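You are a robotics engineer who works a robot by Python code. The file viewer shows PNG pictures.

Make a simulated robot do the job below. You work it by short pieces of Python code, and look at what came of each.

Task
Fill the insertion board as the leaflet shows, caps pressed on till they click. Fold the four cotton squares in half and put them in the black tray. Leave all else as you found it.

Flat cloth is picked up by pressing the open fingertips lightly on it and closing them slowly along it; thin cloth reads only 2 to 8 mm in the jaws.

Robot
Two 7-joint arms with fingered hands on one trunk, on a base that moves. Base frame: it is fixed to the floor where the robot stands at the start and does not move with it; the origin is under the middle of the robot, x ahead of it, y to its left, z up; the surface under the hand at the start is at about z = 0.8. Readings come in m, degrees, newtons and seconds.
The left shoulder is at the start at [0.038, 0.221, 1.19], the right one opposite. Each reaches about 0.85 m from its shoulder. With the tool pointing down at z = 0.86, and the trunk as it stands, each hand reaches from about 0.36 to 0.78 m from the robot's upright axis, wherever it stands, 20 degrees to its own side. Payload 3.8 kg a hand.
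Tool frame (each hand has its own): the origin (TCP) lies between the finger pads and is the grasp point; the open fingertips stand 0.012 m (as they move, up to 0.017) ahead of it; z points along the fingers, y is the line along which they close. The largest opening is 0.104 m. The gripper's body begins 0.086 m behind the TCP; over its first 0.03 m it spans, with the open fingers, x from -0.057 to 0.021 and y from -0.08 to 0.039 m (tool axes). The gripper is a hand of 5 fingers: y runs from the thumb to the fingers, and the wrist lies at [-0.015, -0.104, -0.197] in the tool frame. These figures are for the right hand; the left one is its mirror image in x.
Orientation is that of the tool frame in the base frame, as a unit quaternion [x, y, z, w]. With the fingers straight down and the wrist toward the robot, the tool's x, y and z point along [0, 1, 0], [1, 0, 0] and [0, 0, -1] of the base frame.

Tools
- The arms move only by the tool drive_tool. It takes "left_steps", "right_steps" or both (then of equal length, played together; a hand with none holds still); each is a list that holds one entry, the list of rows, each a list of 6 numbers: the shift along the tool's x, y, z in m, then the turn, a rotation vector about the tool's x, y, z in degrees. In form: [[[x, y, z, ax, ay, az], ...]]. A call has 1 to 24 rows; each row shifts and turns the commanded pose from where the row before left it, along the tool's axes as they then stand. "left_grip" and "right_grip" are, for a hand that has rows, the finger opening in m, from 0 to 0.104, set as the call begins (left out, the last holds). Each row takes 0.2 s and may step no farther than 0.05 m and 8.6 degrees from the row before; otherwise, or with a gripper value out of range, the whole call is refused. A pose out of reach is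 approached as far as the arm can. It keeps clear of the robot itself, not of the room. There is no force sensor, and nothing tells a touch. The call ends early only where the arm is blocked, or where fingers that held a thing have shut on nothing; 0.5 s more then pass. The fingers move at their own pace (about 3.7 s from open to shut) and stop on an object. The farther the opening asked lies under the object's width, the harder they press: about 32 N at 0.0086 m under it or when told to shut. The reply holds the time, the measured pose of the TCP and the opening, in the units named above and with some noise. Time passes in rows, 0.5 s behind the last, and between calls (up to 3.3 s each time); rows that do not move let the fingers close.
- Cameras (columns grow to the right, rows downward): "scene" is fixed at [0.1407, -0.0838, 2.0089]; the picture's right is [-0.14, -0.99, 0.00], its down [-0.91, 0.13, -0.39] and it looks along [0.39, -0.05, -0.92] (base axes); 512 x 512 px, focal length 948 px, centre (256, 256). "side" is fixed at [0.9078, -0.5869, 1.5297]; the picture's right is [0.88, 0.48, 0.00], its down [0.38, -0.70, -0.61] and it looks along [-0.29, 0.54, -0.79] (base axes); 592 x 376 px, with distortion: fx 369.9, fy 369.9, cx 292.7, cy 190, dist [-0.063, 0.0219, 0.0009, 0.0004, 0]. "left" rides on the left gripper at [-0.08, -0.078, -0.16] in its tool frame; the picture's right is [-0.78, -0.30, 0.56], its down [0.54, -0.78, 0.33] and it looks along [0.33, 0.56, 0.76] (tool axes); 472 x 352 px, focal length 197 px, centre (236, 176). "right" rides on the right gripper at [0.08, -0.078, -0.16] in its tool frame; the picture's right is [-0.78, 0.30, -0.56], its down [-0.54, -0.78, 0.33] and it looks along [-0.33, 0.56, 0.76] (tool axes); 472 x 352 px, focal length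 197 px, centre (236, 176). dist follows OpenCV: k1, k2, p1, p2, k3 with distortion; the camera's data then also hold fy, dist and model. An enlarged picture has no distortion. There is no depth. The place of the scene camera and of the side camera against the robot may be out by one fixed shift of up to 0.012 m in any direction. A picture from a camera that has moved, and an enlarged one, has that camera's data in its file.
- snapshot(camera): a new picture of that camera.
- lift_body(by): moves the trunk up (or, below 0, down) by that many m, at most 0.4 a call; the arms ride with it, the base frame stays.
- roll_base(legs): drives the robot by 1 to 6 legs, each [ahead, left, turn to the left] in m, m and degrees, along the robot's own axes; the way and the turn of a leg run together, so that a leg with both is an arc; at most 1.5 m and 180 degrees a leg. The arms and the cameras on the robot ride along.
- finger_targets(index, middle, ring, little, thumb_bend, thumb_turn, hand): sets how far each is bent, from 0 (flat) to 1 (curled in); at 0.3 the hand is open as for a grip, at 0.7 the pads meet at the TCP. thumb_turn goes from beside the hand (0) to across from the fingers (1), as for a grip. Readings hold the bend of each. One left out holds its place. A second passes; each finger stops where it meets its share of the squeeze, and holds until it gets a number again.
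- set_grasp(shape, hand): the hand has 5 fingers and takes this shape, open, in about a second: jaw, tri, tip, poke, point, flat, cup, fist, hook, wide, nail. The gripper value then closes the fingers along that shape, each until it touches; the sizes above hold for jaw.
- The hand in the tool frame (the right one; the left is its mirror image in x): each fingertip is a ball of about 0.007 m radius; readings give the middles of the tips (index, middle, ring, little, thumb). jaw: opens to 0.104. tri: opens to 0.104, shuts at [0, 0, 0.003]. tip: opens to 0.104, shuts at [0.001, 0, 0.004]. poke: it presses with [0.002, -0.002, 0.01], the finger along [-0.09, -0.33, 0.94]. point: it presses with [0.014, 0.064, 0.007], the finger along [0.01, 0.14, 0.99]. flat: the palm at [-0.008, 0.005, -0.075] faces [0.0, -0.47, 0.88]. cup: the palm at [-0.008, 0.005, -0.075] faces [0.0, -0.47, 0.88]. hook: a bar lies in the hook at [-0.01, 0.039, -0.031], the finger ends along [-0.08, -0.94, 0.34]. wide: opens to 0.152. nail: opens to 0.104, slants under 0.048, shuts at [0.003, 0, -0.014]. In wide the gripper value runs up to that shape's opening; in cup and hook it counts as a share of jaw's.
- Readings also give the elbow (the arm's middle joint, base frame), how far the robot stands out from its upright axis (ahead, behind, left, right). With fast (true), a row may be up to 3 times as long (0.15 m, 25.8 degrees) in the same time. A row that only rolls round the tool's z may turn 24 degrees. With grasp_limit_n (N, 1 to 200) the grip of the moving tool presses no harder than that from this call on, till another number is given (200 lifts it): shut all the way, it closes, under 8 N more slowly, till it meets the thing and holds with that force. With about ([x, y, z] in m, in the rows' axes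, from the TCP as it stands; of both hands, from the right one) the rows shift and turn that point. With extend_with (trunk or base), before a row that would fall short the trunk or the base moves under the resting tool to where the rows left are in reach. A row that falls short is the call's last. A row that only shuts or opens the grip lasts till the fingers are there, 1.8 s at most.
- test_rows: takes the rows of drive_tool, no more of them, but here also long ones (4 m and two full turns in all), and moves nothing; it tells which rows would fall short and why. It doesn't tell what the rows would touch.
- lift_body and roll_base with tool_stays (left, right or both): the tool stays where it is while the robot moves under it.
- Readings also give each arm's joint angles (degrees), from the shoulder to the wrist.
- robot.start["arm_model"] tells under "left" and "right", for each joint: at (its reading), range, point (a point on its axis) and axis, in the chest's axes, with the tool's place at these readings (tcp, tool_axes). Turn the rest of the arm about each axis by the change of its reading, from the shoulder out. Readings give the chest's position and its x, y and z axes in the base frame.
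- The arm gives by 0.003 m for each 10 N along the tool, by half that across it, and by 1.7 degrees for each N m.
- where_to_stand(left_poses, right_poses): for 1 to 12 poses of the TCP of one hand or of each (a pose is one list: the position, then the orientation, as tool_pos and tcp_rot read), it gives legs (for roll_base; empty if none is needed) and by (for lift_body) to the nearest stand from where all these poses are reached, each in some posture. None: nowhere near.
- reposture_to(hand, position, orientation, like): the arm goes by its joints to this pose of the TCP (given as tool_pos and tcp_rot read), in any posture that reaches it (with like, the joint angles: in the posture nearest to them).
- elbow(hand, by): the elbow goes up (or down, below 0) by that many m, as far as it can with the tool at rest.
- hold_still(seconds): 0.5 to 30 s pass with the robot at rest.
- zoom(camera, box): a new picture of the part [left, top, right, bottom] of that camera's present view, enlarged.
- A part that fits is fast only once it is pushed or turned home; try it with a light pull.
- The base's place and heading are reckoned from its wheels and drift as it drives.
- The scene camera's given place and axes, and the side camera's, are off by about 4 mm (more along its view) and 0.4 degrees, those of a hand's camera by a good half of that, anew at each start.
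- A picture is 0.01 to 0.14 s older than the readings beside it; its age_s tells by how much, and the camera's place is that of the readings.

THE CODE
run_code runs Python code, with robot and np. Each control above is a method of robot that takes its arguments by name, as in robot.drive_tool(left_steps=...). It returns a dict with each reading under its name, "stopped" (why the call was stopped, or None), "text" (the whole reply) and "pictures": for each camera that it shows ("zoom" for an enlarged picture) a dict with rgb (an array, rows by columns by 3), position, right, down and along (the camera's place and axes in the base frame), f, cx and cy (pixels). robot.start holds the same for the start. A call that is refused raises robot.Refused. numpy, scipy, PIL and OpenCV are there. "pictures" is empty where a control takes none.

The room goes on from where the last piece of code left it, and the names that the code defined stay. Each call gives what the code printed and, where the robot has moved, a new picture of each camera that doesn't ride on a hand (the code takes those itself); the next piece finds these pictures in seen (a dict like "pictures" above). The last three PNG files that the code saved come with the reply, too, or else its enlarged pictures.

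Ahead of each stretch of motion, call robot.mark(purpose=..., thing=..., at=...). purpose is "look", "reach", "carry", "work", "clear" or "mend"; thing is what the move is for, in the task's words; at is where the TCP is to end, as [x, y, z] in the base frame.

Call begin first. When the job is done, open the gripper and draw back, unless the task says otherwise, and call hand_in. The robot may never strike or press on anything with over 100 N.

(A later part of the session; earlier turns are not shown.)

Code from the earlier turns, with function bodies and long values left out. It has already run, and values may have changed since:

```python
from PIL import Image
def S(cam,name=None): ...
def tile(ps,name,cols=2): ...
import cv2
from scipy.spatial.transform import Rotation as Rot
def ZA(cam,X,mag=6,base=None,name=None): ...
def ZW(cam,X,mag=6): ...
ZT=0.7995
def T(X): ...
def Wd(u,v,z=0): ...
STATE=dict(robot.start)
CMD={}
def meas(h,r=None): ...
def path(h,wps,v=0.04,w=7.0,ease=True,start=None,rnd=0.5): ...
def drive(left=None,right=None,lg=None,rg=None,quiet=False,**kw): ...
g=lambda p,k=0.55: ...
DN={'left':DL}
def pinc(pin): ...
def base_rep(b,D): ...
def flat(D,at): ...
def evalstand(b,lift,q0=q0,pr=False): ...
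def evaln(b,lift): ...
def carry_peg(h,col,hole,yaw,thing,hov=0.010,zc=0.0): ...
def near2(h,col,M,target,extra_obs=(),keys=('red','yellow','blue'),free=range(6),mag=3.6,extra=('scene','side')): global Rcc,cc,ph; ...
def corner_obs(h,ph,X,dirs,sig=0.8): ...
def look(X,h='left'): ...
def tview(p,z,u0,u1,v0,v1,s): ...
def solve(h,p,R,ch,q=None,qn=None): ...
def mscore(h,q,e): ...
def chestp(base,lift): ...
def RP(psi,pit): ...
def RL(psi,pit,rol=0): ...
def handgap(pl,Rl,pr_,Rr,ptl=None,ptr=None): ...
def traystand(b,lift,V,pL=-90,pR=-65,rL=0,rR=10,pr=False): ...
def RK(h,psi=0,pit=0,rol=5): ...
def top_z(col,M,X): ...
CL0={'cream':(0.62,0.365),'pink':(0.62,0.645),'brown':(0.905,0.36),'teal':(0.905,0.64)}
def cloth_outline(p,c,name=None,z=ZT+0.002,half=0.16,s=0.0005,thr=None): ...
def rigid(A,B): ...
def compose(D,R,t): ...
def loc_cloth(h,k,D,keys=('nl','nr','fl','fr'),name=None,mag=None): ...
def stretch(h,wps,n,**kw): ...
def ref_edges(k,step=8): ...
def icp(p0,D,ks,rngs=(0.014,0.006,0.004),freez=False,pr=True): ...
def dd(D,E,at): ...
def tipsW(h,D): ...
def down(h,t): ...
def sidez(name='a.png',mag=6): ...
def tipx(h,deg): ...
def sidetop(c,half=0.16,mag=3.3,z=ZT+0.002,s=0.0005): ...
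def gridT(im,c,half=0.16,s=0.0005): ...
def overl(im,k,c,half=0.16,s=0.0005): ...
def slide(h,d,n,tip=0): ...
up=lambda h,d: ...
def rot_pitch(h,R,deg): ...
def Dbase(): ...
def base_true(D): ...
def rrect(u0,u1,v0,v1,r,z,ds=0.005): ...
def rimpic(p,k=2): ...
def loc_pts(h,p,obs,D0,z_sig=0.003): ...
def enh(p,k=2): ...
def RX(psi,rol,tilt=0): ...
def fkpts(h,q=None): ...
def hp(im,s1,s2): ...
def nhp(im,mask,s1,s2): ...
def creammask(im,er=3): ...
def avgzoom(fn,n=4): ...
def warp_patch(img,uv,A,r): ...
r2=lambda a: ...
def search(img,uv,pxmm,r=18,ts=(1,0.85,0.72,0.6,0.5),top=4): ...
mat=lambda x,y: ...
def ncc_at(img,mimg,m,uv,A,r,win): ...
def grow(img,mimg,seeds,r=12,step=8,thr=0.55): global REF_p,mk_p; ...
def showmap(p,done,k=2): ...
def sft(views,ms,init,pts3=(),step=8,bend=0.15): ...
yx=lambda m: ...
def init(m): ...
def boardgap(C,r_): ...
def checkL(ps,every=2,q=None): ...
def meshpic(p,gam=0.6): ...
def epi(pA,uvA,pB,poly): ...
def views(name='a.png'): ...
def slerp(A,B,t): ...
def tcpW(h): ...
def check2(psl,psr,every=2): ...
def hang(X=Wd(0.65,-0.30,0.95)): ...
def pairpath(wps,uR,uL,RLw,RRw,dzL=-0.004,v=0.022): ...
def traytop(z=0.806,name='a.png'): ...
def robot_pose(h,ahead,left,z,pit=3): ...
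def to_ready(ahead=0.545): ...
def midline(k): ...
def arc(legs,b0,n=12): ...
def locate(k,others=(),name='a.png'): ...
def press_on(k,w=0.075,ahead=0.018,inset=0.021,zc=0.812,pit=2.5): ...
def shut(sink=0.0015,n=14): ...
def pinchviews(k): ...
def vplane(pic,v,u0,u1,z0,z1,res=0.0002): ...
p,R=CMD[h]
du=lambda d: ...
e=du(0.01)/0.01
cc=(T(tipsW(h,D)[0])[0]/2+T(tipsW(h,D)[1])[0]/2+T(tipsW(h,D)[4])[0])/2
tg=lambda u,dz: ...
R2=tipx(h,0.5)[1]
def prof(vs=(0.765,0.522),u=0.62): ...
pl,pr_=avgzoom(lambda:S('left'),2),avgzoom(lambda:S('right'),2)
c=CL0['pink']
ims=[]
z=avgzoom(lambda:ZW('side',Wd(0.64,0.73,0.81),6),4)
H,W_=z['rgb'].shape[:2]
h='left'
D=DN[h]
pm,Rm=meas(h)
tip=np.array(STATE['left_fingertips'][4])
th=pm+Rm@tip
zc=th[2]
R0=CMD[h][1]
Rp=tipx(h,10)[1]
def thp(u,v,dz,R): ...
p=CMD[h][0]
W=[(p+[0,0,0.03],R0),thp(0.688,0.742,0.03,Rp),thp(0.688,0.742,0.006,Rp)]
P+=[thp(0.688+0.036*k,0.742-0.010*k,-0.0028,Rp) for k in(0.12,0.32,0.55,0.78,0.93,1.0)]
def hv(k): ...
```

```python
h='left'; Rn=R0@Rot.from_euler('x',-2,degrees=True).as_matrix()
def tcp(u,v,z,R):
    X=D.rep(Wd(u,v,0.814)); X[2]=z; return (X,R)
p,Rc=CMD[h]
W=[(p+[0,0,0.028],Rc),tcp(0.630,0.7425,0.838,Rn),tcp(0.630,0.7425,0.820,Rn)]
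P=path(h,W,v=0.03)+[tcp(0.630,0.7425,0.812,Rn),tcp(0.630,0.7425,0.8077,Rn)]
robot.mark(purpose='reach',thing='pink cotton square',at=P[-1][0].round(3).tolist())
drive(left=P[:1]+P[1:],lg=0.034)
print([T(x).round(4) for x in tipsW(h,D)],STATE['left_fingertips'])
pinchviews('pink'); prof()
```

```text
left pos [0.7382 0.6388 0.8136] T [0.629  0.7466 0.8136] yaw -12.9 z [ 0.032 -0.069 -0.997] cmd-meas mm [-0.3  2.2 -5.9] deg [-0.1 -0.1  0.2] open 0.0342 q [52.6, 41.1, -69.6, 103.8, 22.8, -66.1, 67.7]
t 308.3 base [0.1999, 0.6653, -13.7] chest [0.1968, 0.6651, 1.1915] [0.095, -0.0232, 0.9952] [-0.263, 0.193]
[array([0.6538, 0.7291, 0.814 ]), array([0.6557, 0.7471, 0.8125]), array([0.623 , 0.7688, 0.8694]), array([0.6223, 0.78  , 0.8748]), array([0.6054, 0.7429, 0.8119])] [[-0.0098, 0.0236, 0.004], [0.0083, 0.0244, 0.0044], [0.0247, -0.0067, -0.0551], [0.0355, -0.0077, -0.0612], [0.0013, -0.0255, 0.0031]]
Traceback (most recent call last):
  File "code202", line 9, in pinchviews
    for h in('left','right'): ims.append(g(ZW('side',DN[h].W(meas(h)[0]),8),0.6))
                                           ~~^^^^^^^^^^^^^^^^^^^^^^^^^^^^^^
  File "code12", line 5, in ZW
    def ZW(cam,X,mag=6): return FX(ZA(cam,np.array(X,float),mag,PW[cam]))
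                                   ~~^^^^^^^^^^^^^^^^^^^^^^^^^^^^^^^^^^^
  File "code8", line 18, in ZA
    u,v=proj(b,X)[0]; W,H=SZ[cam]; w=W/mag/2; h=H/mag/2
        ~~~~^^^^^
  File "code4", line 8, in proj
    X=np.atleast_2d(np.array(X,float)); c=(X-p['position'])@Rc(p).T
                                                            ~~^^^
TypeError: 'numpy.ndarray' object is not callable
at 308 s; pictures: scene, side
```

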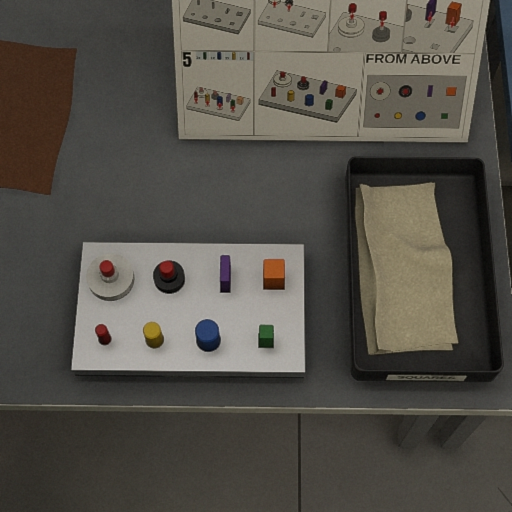

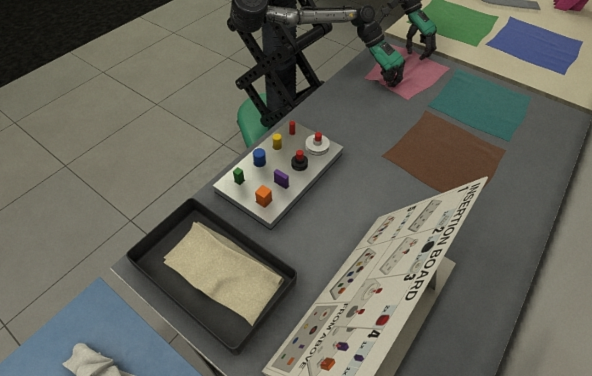

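```python
def Rc(p): return np.array([p['right'],p['down'],p['along']])
import types,dis
mine={'e','c','D','W','P','tcp','th','tip','du','tg','hv','prof','pm','Rm','R0','Rp','Rn','zc','m','lab','st','k','n','hull','im','a','b','z','z1','z2','z3','cc','R2','p2','thp','pl','pr_','UV','H','W_','f','vplane'}
def globs(co):
    s={i.argval for i in dis.get_instructions(co) if i.opname=='LOAD_GLOBAL'}
    for k_ in co.co_consts:
        if isinstance(k_,types.CodeType): s|=globs(k_)
    return s
for nm,fn in list(globals().items()):
    if isinstance(fn,types.FunctionType) and fn.__globals__ is globals():
        x=globs(fn.__code__)&mine
        if x: print(nm,x)
pinchviews('pink'); prof()
```

```text
tg {'cc', 'pm', 'e'}
near_board {'cc'}
grasp_upright {'cc'}
carry_peg {'cc'}
near2 {'cc'}
mat {'c'}
du {'c', 'D'}
prof {'vplane'}
thp {'zc', 'D', 'tip'}
tcp {'D'}
at 308 s; pictures: b.png, a.png, c.png
```

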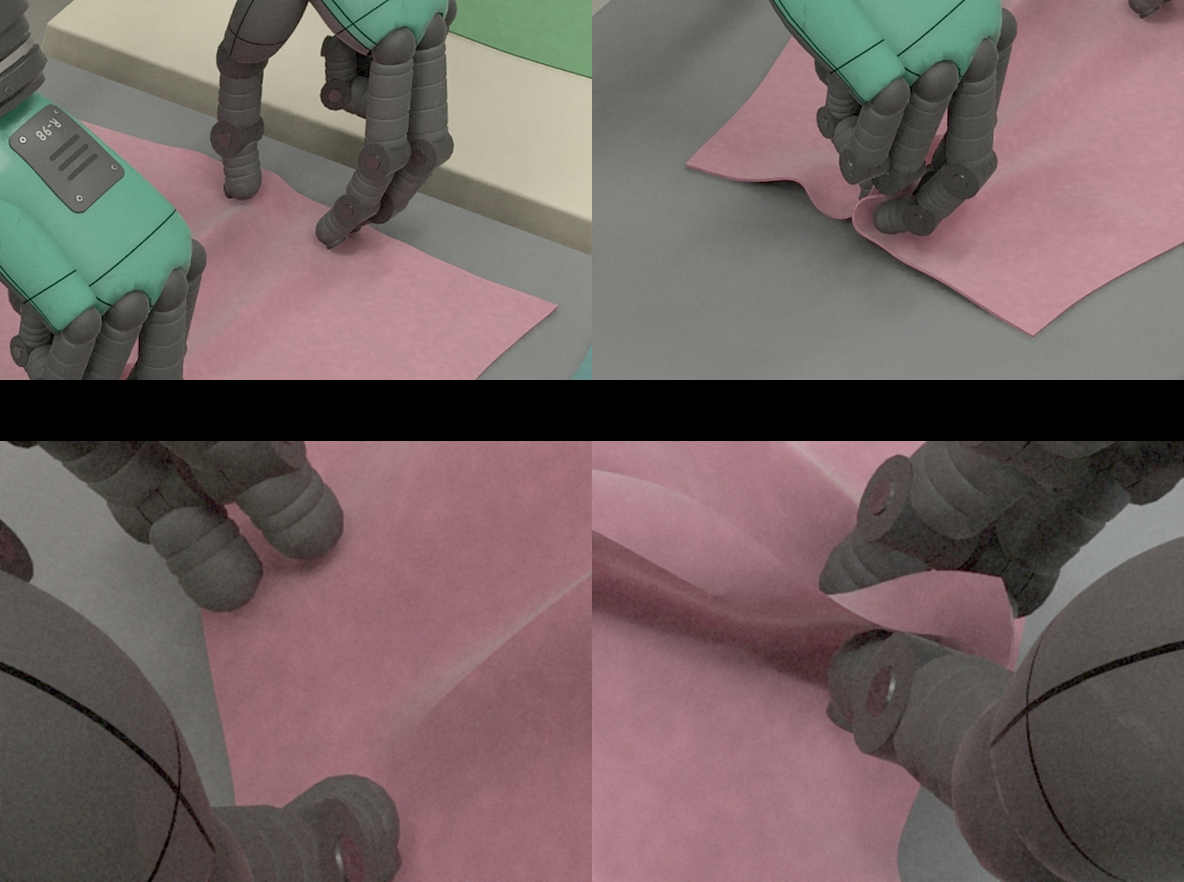

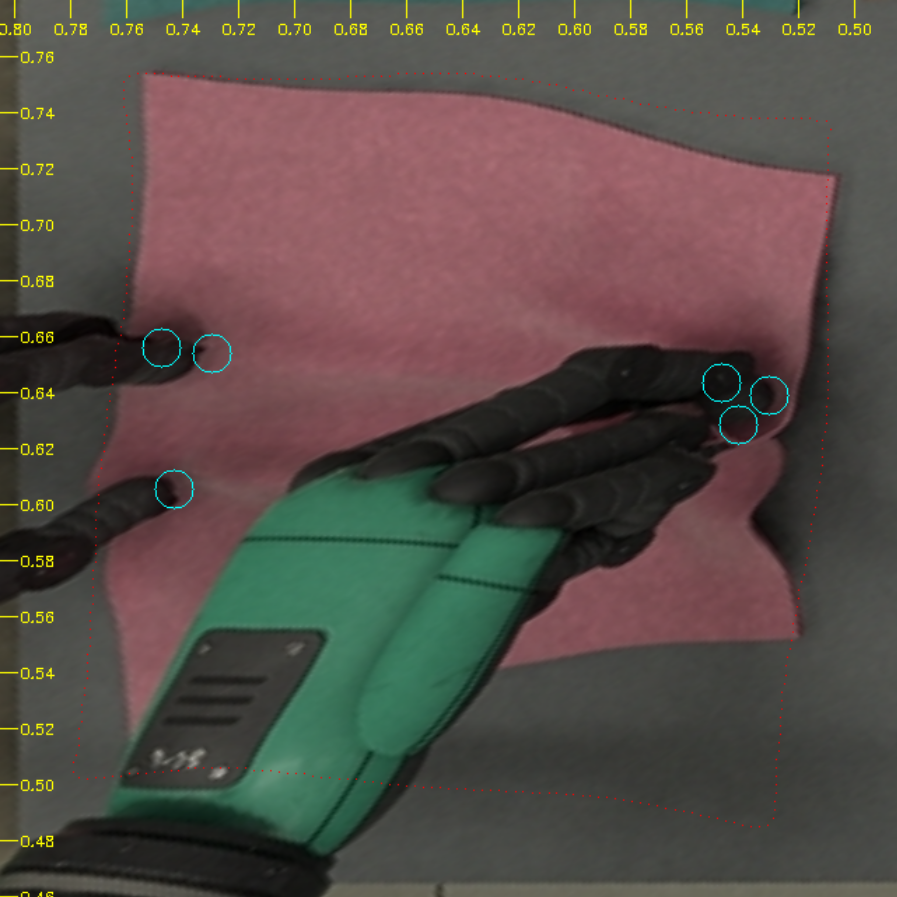

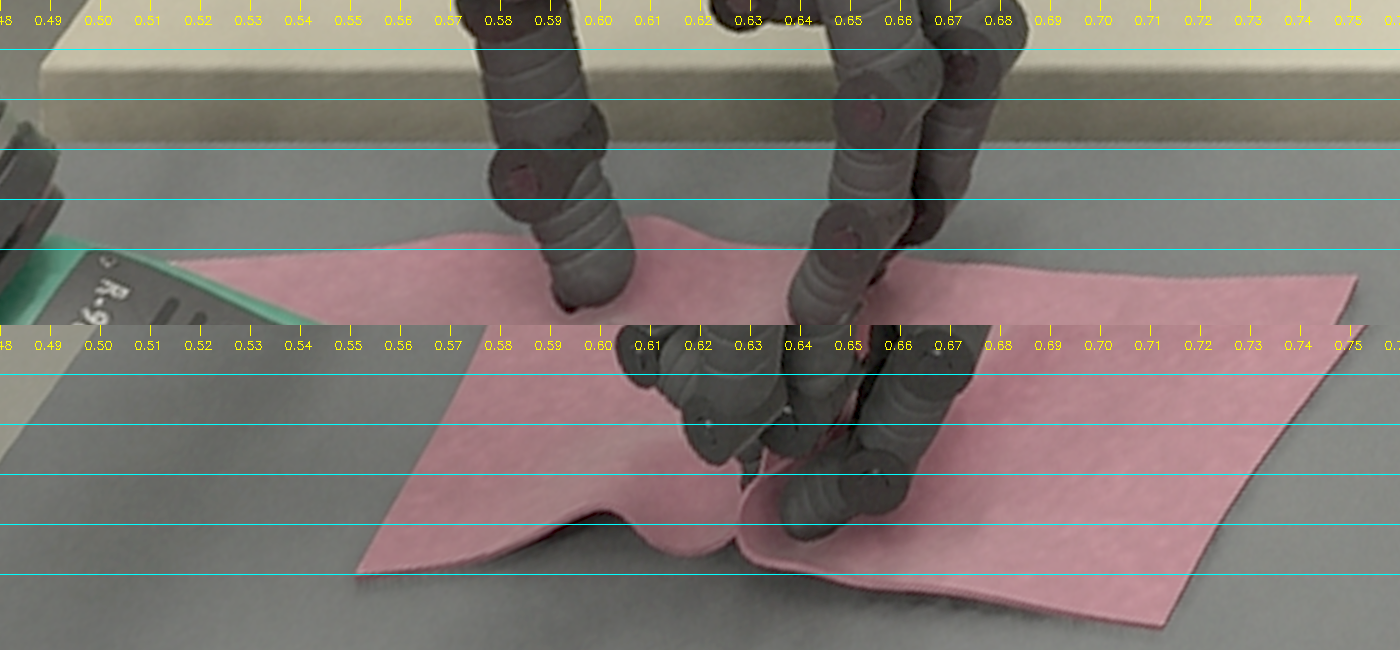

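```python
robot.mark(purpose='work',thing='pink cotton square',at=meas('left')[0].round(3).tolist())
h='left'; p,R=CMD[h]; p2,R2=tipx(h,1.0)
P=[(p+[0,0,0.0008*min(1,(k+1)/6)],slerp(R,R2,min(1,(k+1)/6))) for k in range(8)]
drive(left=P,lg=0.0,grasp_limit_n=32)
print(STATE['left_fingertips'],STATE['right_fingertips'])
pinchviews('pink'); prof()
```

```text
left pos [0.7361 0.6392 0.8108] T [0.6268 0.7467 0.8108] yaw -12.8 z [ 0.045 -0.079 -0.996] cmd-meas mm [ 1.8  1.8 -2.3] deg [ 0.3 -0.3  0.2] open 0.0 q [51.8, 41.5, -69.7, 104.5, 21.3, -65.6, 68.8]
t 310.4 base [0.1999, 0.6652, -13.7] chest [0.197, 0.6649, 1.1913] [0.0953, -0.0235, 0.9952] [-0.263, 0.193]
[[-0.0071, -0.0047, 0.0013], [0.01, -0.0062, 0.0003], [0.0253, -0.0068, -0.0585], [0.0356, -0.0077, -0.0658], [0.0006, -0.0092, 0.0012]] [[0.0086, 0.01, 0.0048], [-0.0085, 0.0061, 0.0033], [-0.0249, -0.0054, -0.0648], [-0.0368, -0.0061, -0.0702], [0.0021, -0.0047, 0.0018]]
at 310 s; pictures: scene, side, b.png, a.png, c.png
```

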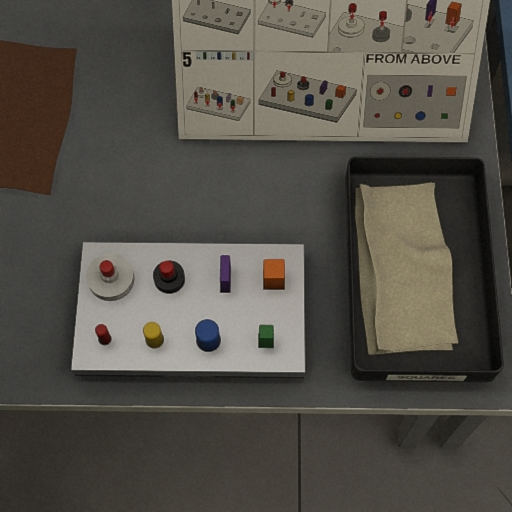

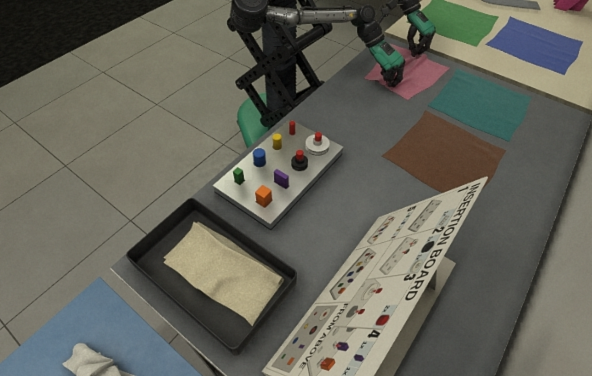

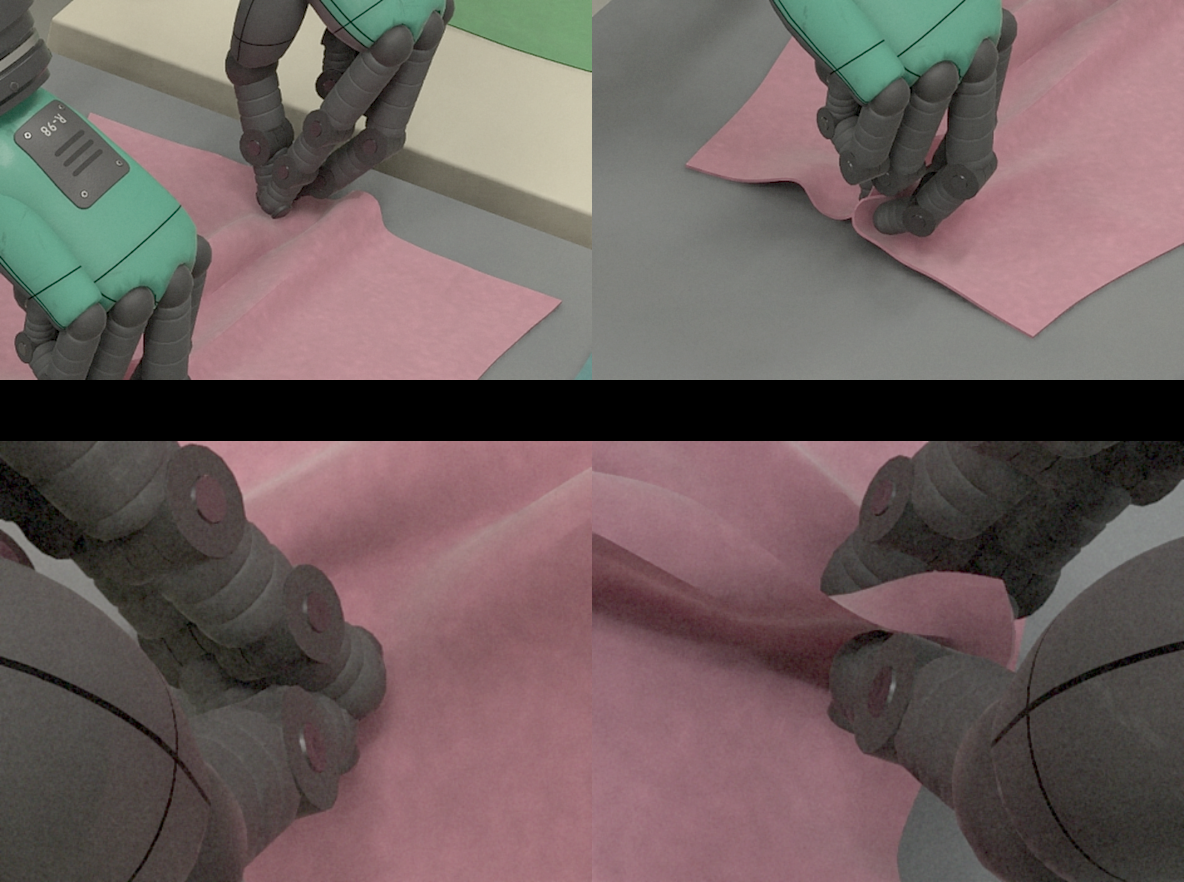

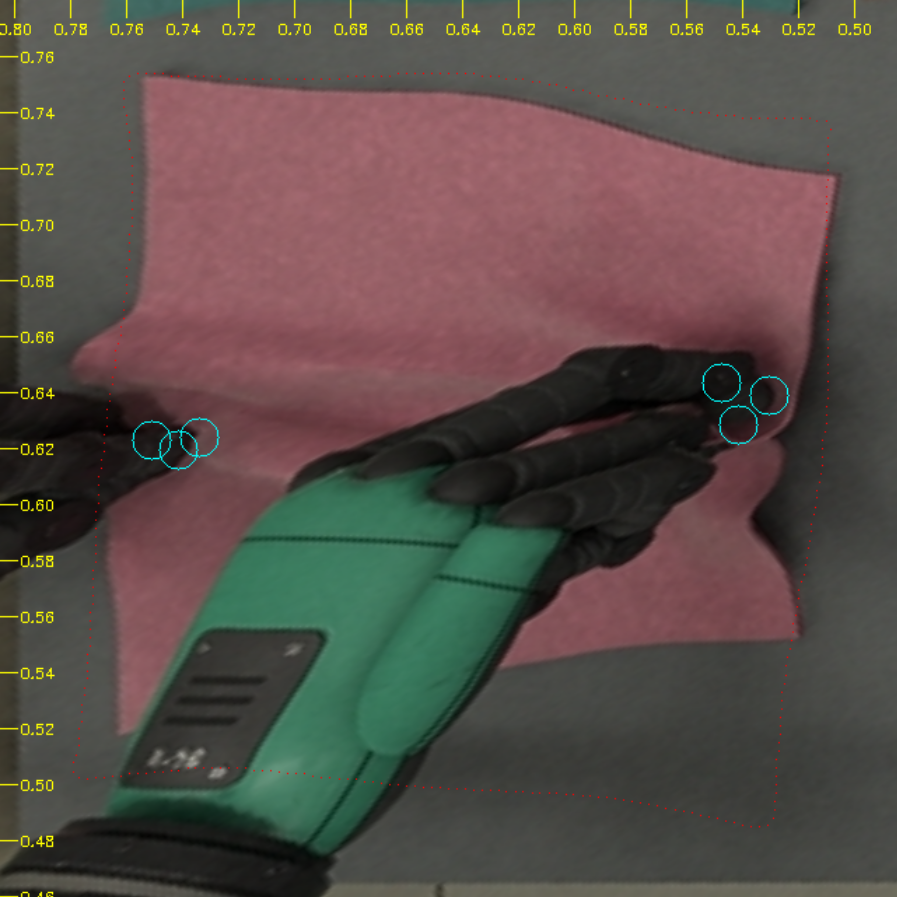

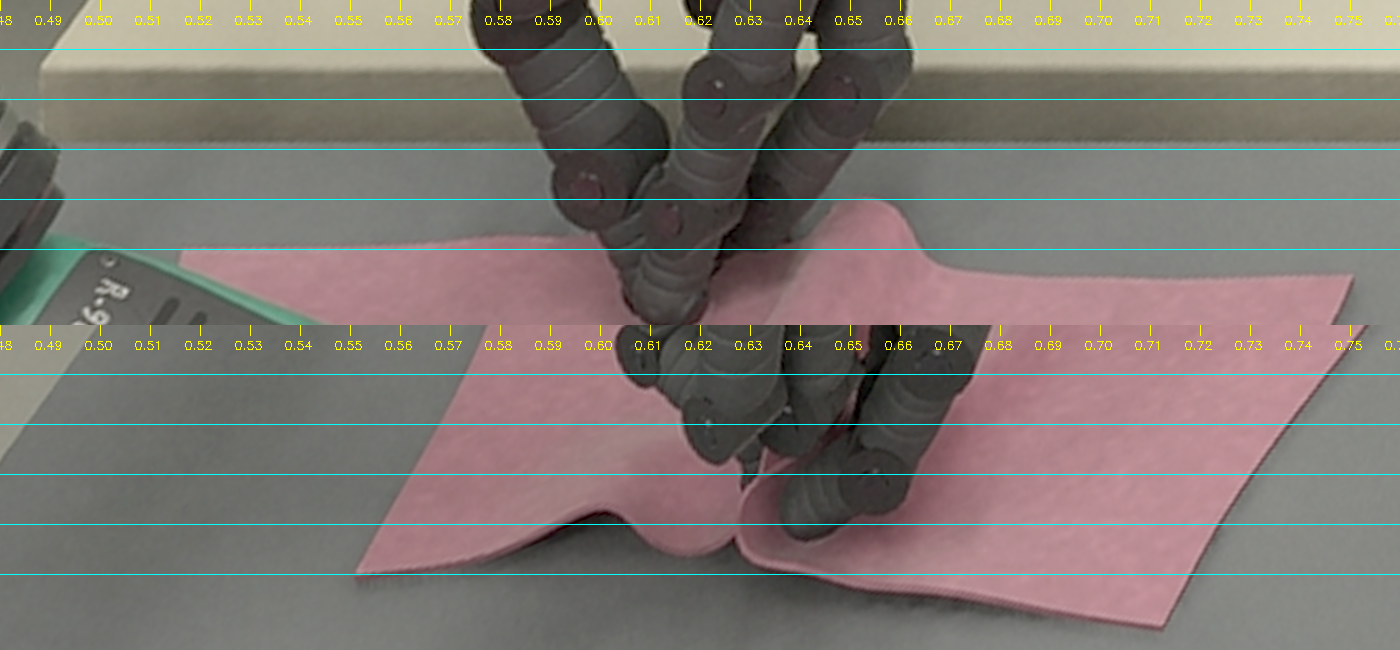

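```python
h='left'; Rn=R0@Rot.from_euler('x',0.4,degrees=True).as_matrix()
p,Rq=CMD[h]
P=[(p+[0,0,0.012],Rq),(p+[0,0,0.024],Rq),tcp(0.629,0.7425,0.838,Rn),tcp(0.632,0.7425,0.840,Rn),tcp(0.636,0.7425,0.840,Rn),tcp(0.639,0.7425,0.839,Rn),tcp(0.641,0.7425,0.837,Rn),tcp(0.642,0.7425,0.834,Rn),tcp(0.642,0.7425,0.829,Rn),tcp(0.642,0.7425,0.822,Rn),tcp(0.642,0.7425,0.815,Rn),tcp(0.642,0.7425,0.8105,Rn),tcp(0.642,0.7425,0.8080,Rn)]
robot.mark(purpose='mend',thing='pink cotton square',at=P[-1][0].round(3).tolist())
drive(left=P,lg=0.058)
print([T(x).round(4) for x in tipsW(h,D)],STATE['left_fingertips'])
pinchviews('pink'); prof()
```

```text
left pos [0.7511 0.6374 0.8124] T [0.6419 0.7472 0.8124] yaw -12.7 z [-0.    -0.064 -0.998] cmd-meas mm [-1.4  1.5 -4.4] deg [ 0.2  0.4 -0.1] open 0.057 q [54.2, 39.4, -69.3, 99.7, 26.3, -65.7, 65.1]
t 313.2 base [0.1999, 0.6652, -13.7] chest [0.1971, 0.6651, 1.1923] [0.0946, -0.0232, 0.9952] [-0.263, 0.193]
[array([0.6798, 0.7315, 0.8122]), array([0.6801, 0.7485, 0.8122]), array([0.6373, 0.7696, 0.8679]), array([0.6373, 0.7833, 0.875 ]), array([0.6055, 0.7428, 0.8119])] [[-0.0077, 0.0366, 0.0039], [0.0092, 0.036, 0.0028], [0.0246, -0.007, -0.0546], [0.0379, -0.0076, -0.0625], [-0.0002, -0.0382, 0.0026]]
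at 313 s; pictures: scene, side, b.png, a.png, c.png
```

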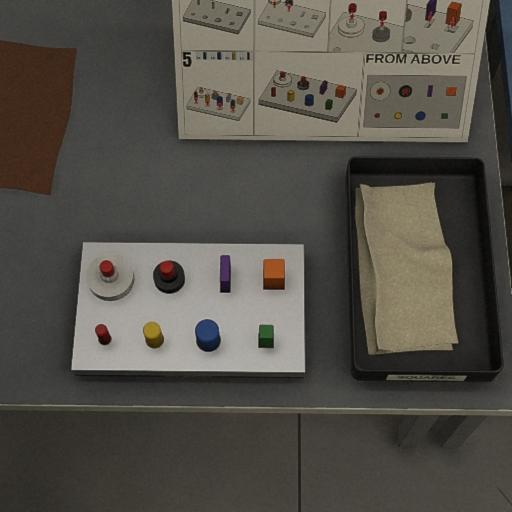

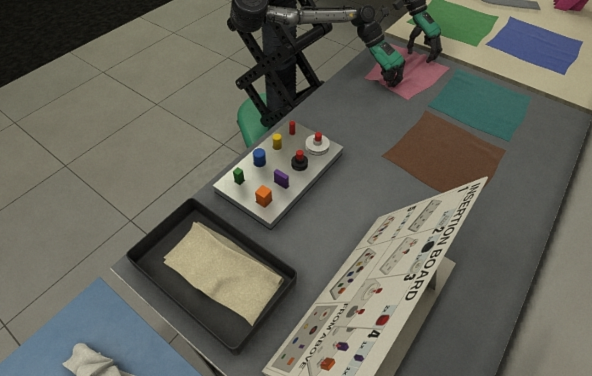

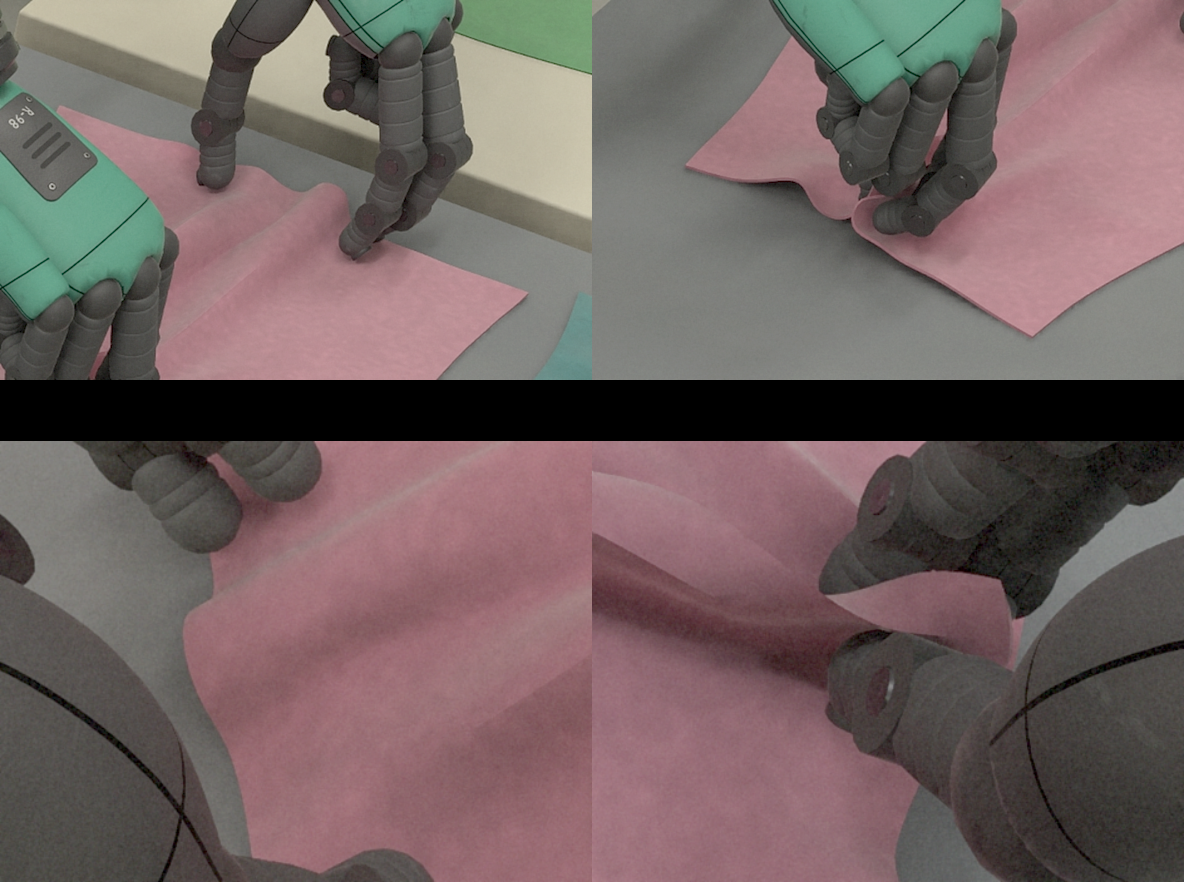

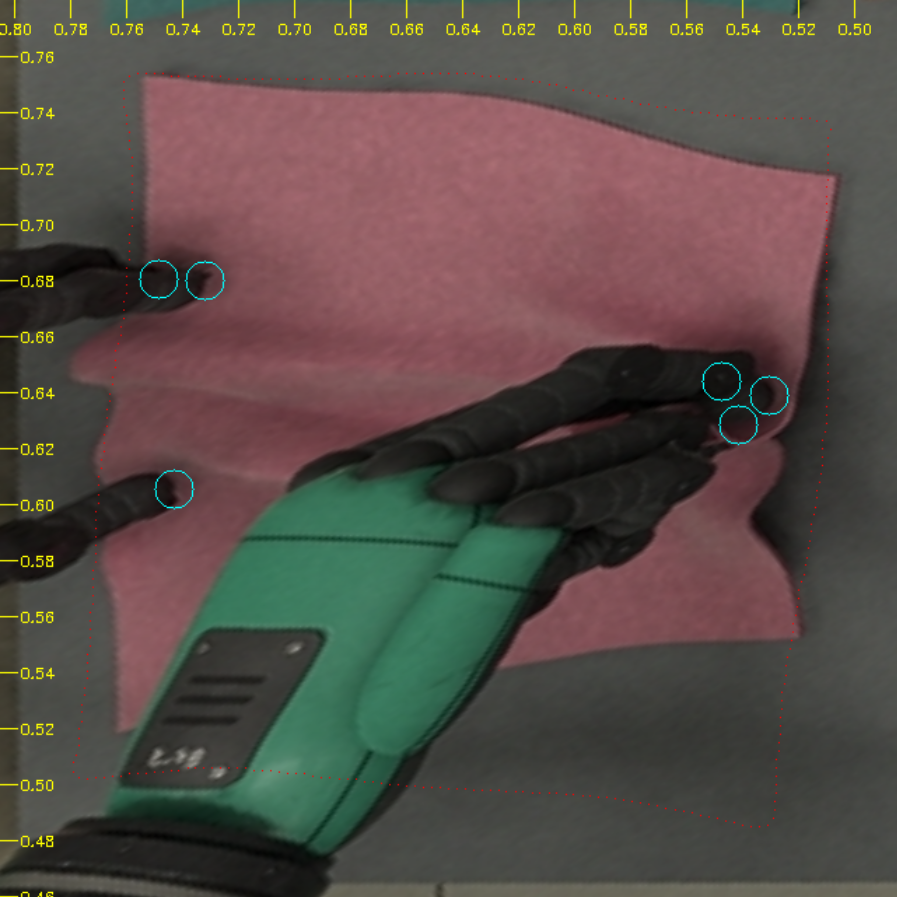

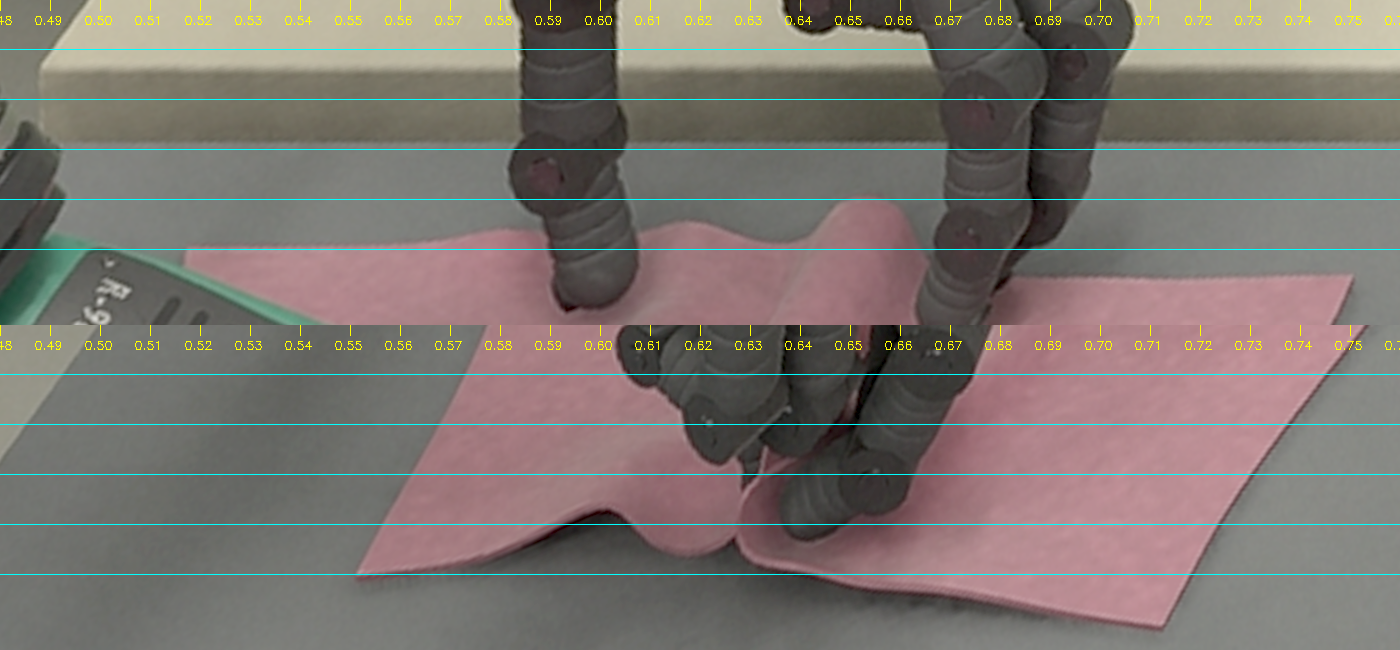

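```python
robot.mark(purpose='work',thing='pink cotton square',at=meas('left')[0].round(3).tolist())
h='left'; P=[up(h,-0.0006*min(1,(k+1)/4)) for k in range(5)]
drive(left=P,lg=0.028,grasp_limit_n=20)
print([T(x).round(4) for x in tipsW(h,D)],STATE['left_fingertips'])
pinchviews('pink'); prof()
```

```text
left pos [0.7515 0.6374 0.8113] T [0.6423 0.7473 0.8113] yaw -12.7 z [-0.003 -0.064 -0.998] cmd-meas mm [-1.8  1.5 -3.9] deg [ 0.1  0.2 -0.1] open 0.0132 q [54.2, 39.3, -69.3, 99.5, 26.5, -65.6, 65.0]
t 315.5 base [0.1999, 0.6652, -13.7] chest [0.1974, 0.6651, 1.1922] [0.0949, -0.0232, 0.9952] [-0.263, 0.193]
[array([0.6508, 0.7327, 0.8117]), array([0.6537, 0.7496, 0.8114]), array([0.6385, 0.7706, 0.8738]), array([0.6386, 0.7817, 0.8784]), array([0.6299, 0.7408, 0.8118])] [[-0.0081, 0.0072, 0.0029], [0.0089, 0.0092, 0.0021], [0.0252, -0.0063, -0.0616], [0.0359, -0.0067, -0.0669], [-0.0011, -0.0141, 0.0021]]
at 316 s; pictures: scene, side, b.png, a.png, c.png
```

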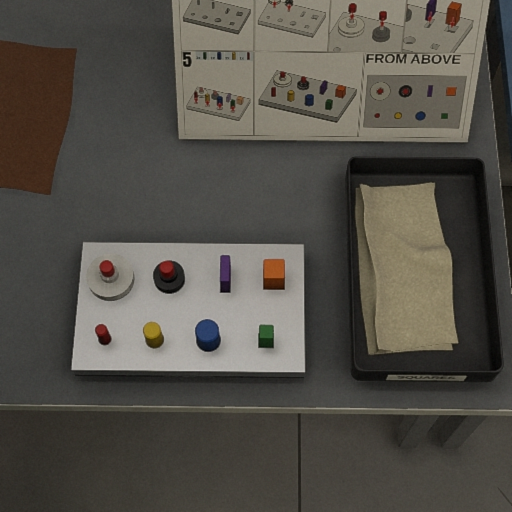

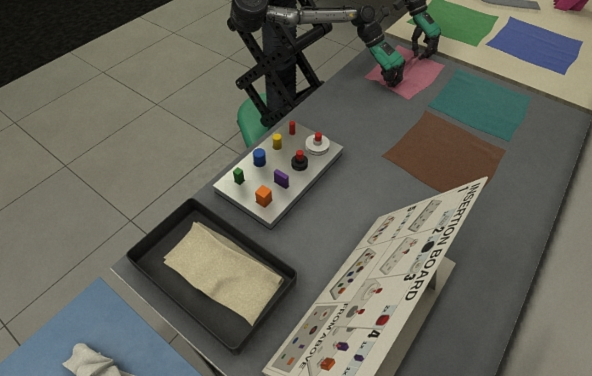

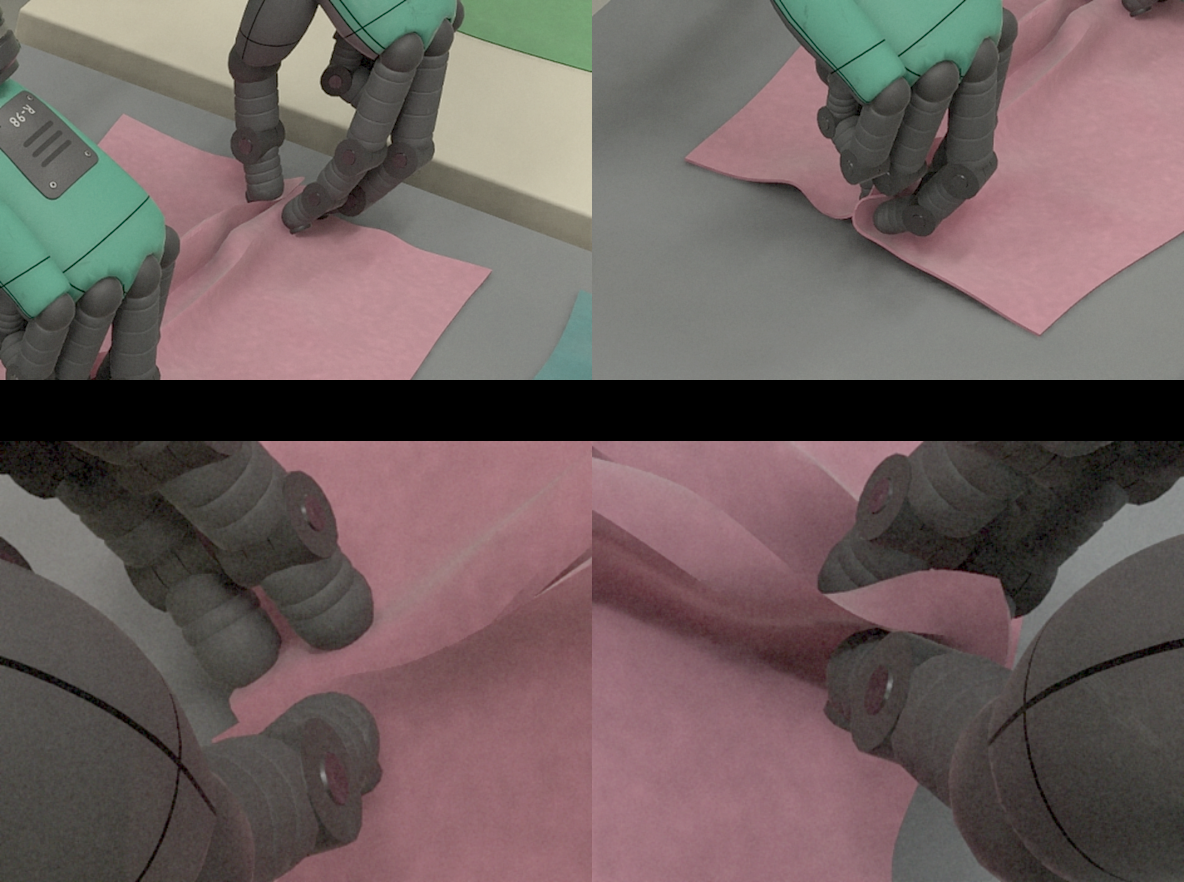

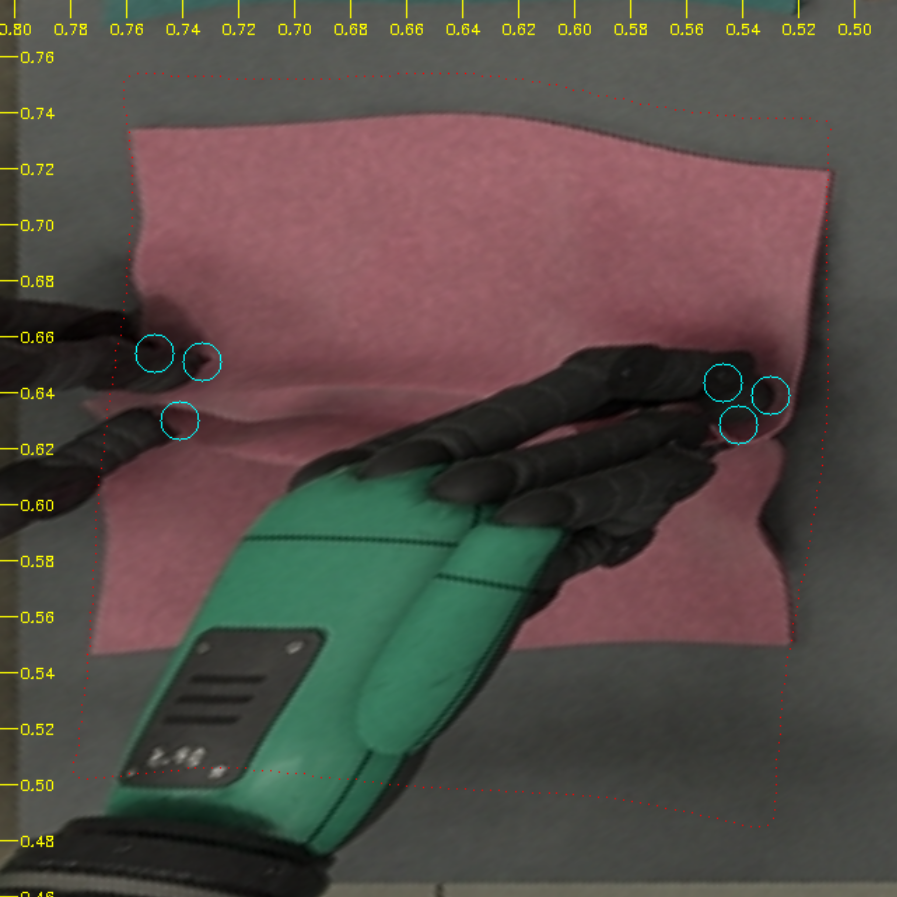

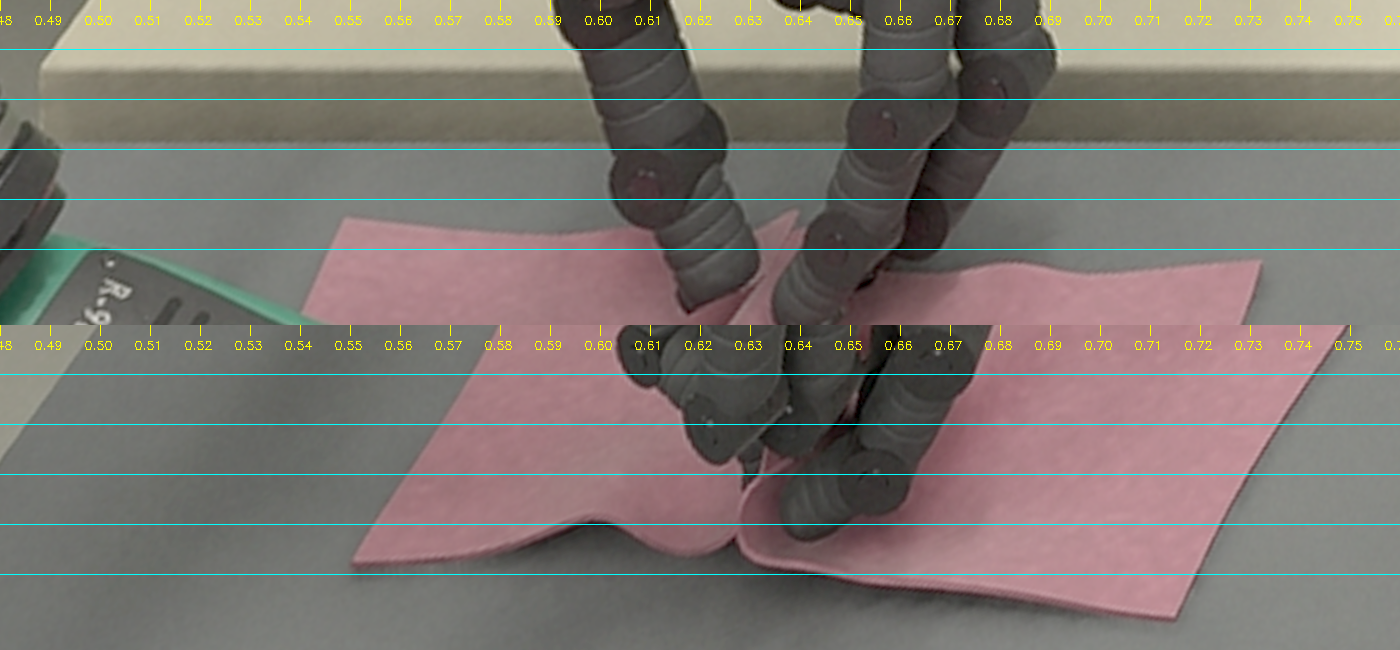

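```python
z=avgzoom(lambda:ZW('side',Wd(0.64,0.73,0.81),6),4); H,W_=z['rgb'].shape[:2]
Image.fromarray(cv2.resize(g(z,0.6)[H//4:3*H//4,W_//4:3*W_//4],None,fx=4,fy=4,interpolation=cv2.INTER_CUBIC)).save('b.png')
pl=S('left'); pr_=S('right')
a1=avgzoom(lambda:ZA('left',DN['left'].rep(Wd(0.64,0.735,0.805)),4.5,pl),3); a2=avgzoom(lambda:ZA('right',DN['right'].rep(Wd(0.64,0.68,0.805)),3,pr_),3); a3=avgzoom(lambda:ZA('left',DN['left'].rep(Wd(0.64,0.66,0.805)),2.5,pl),3)
tile([cv2.resize(g(x,0.6),None,fx=2,fy=2) for x in(a1,a2,a3)],'a.png',2)
```

```text
at 316 s; pictures: b.png, a.png
```

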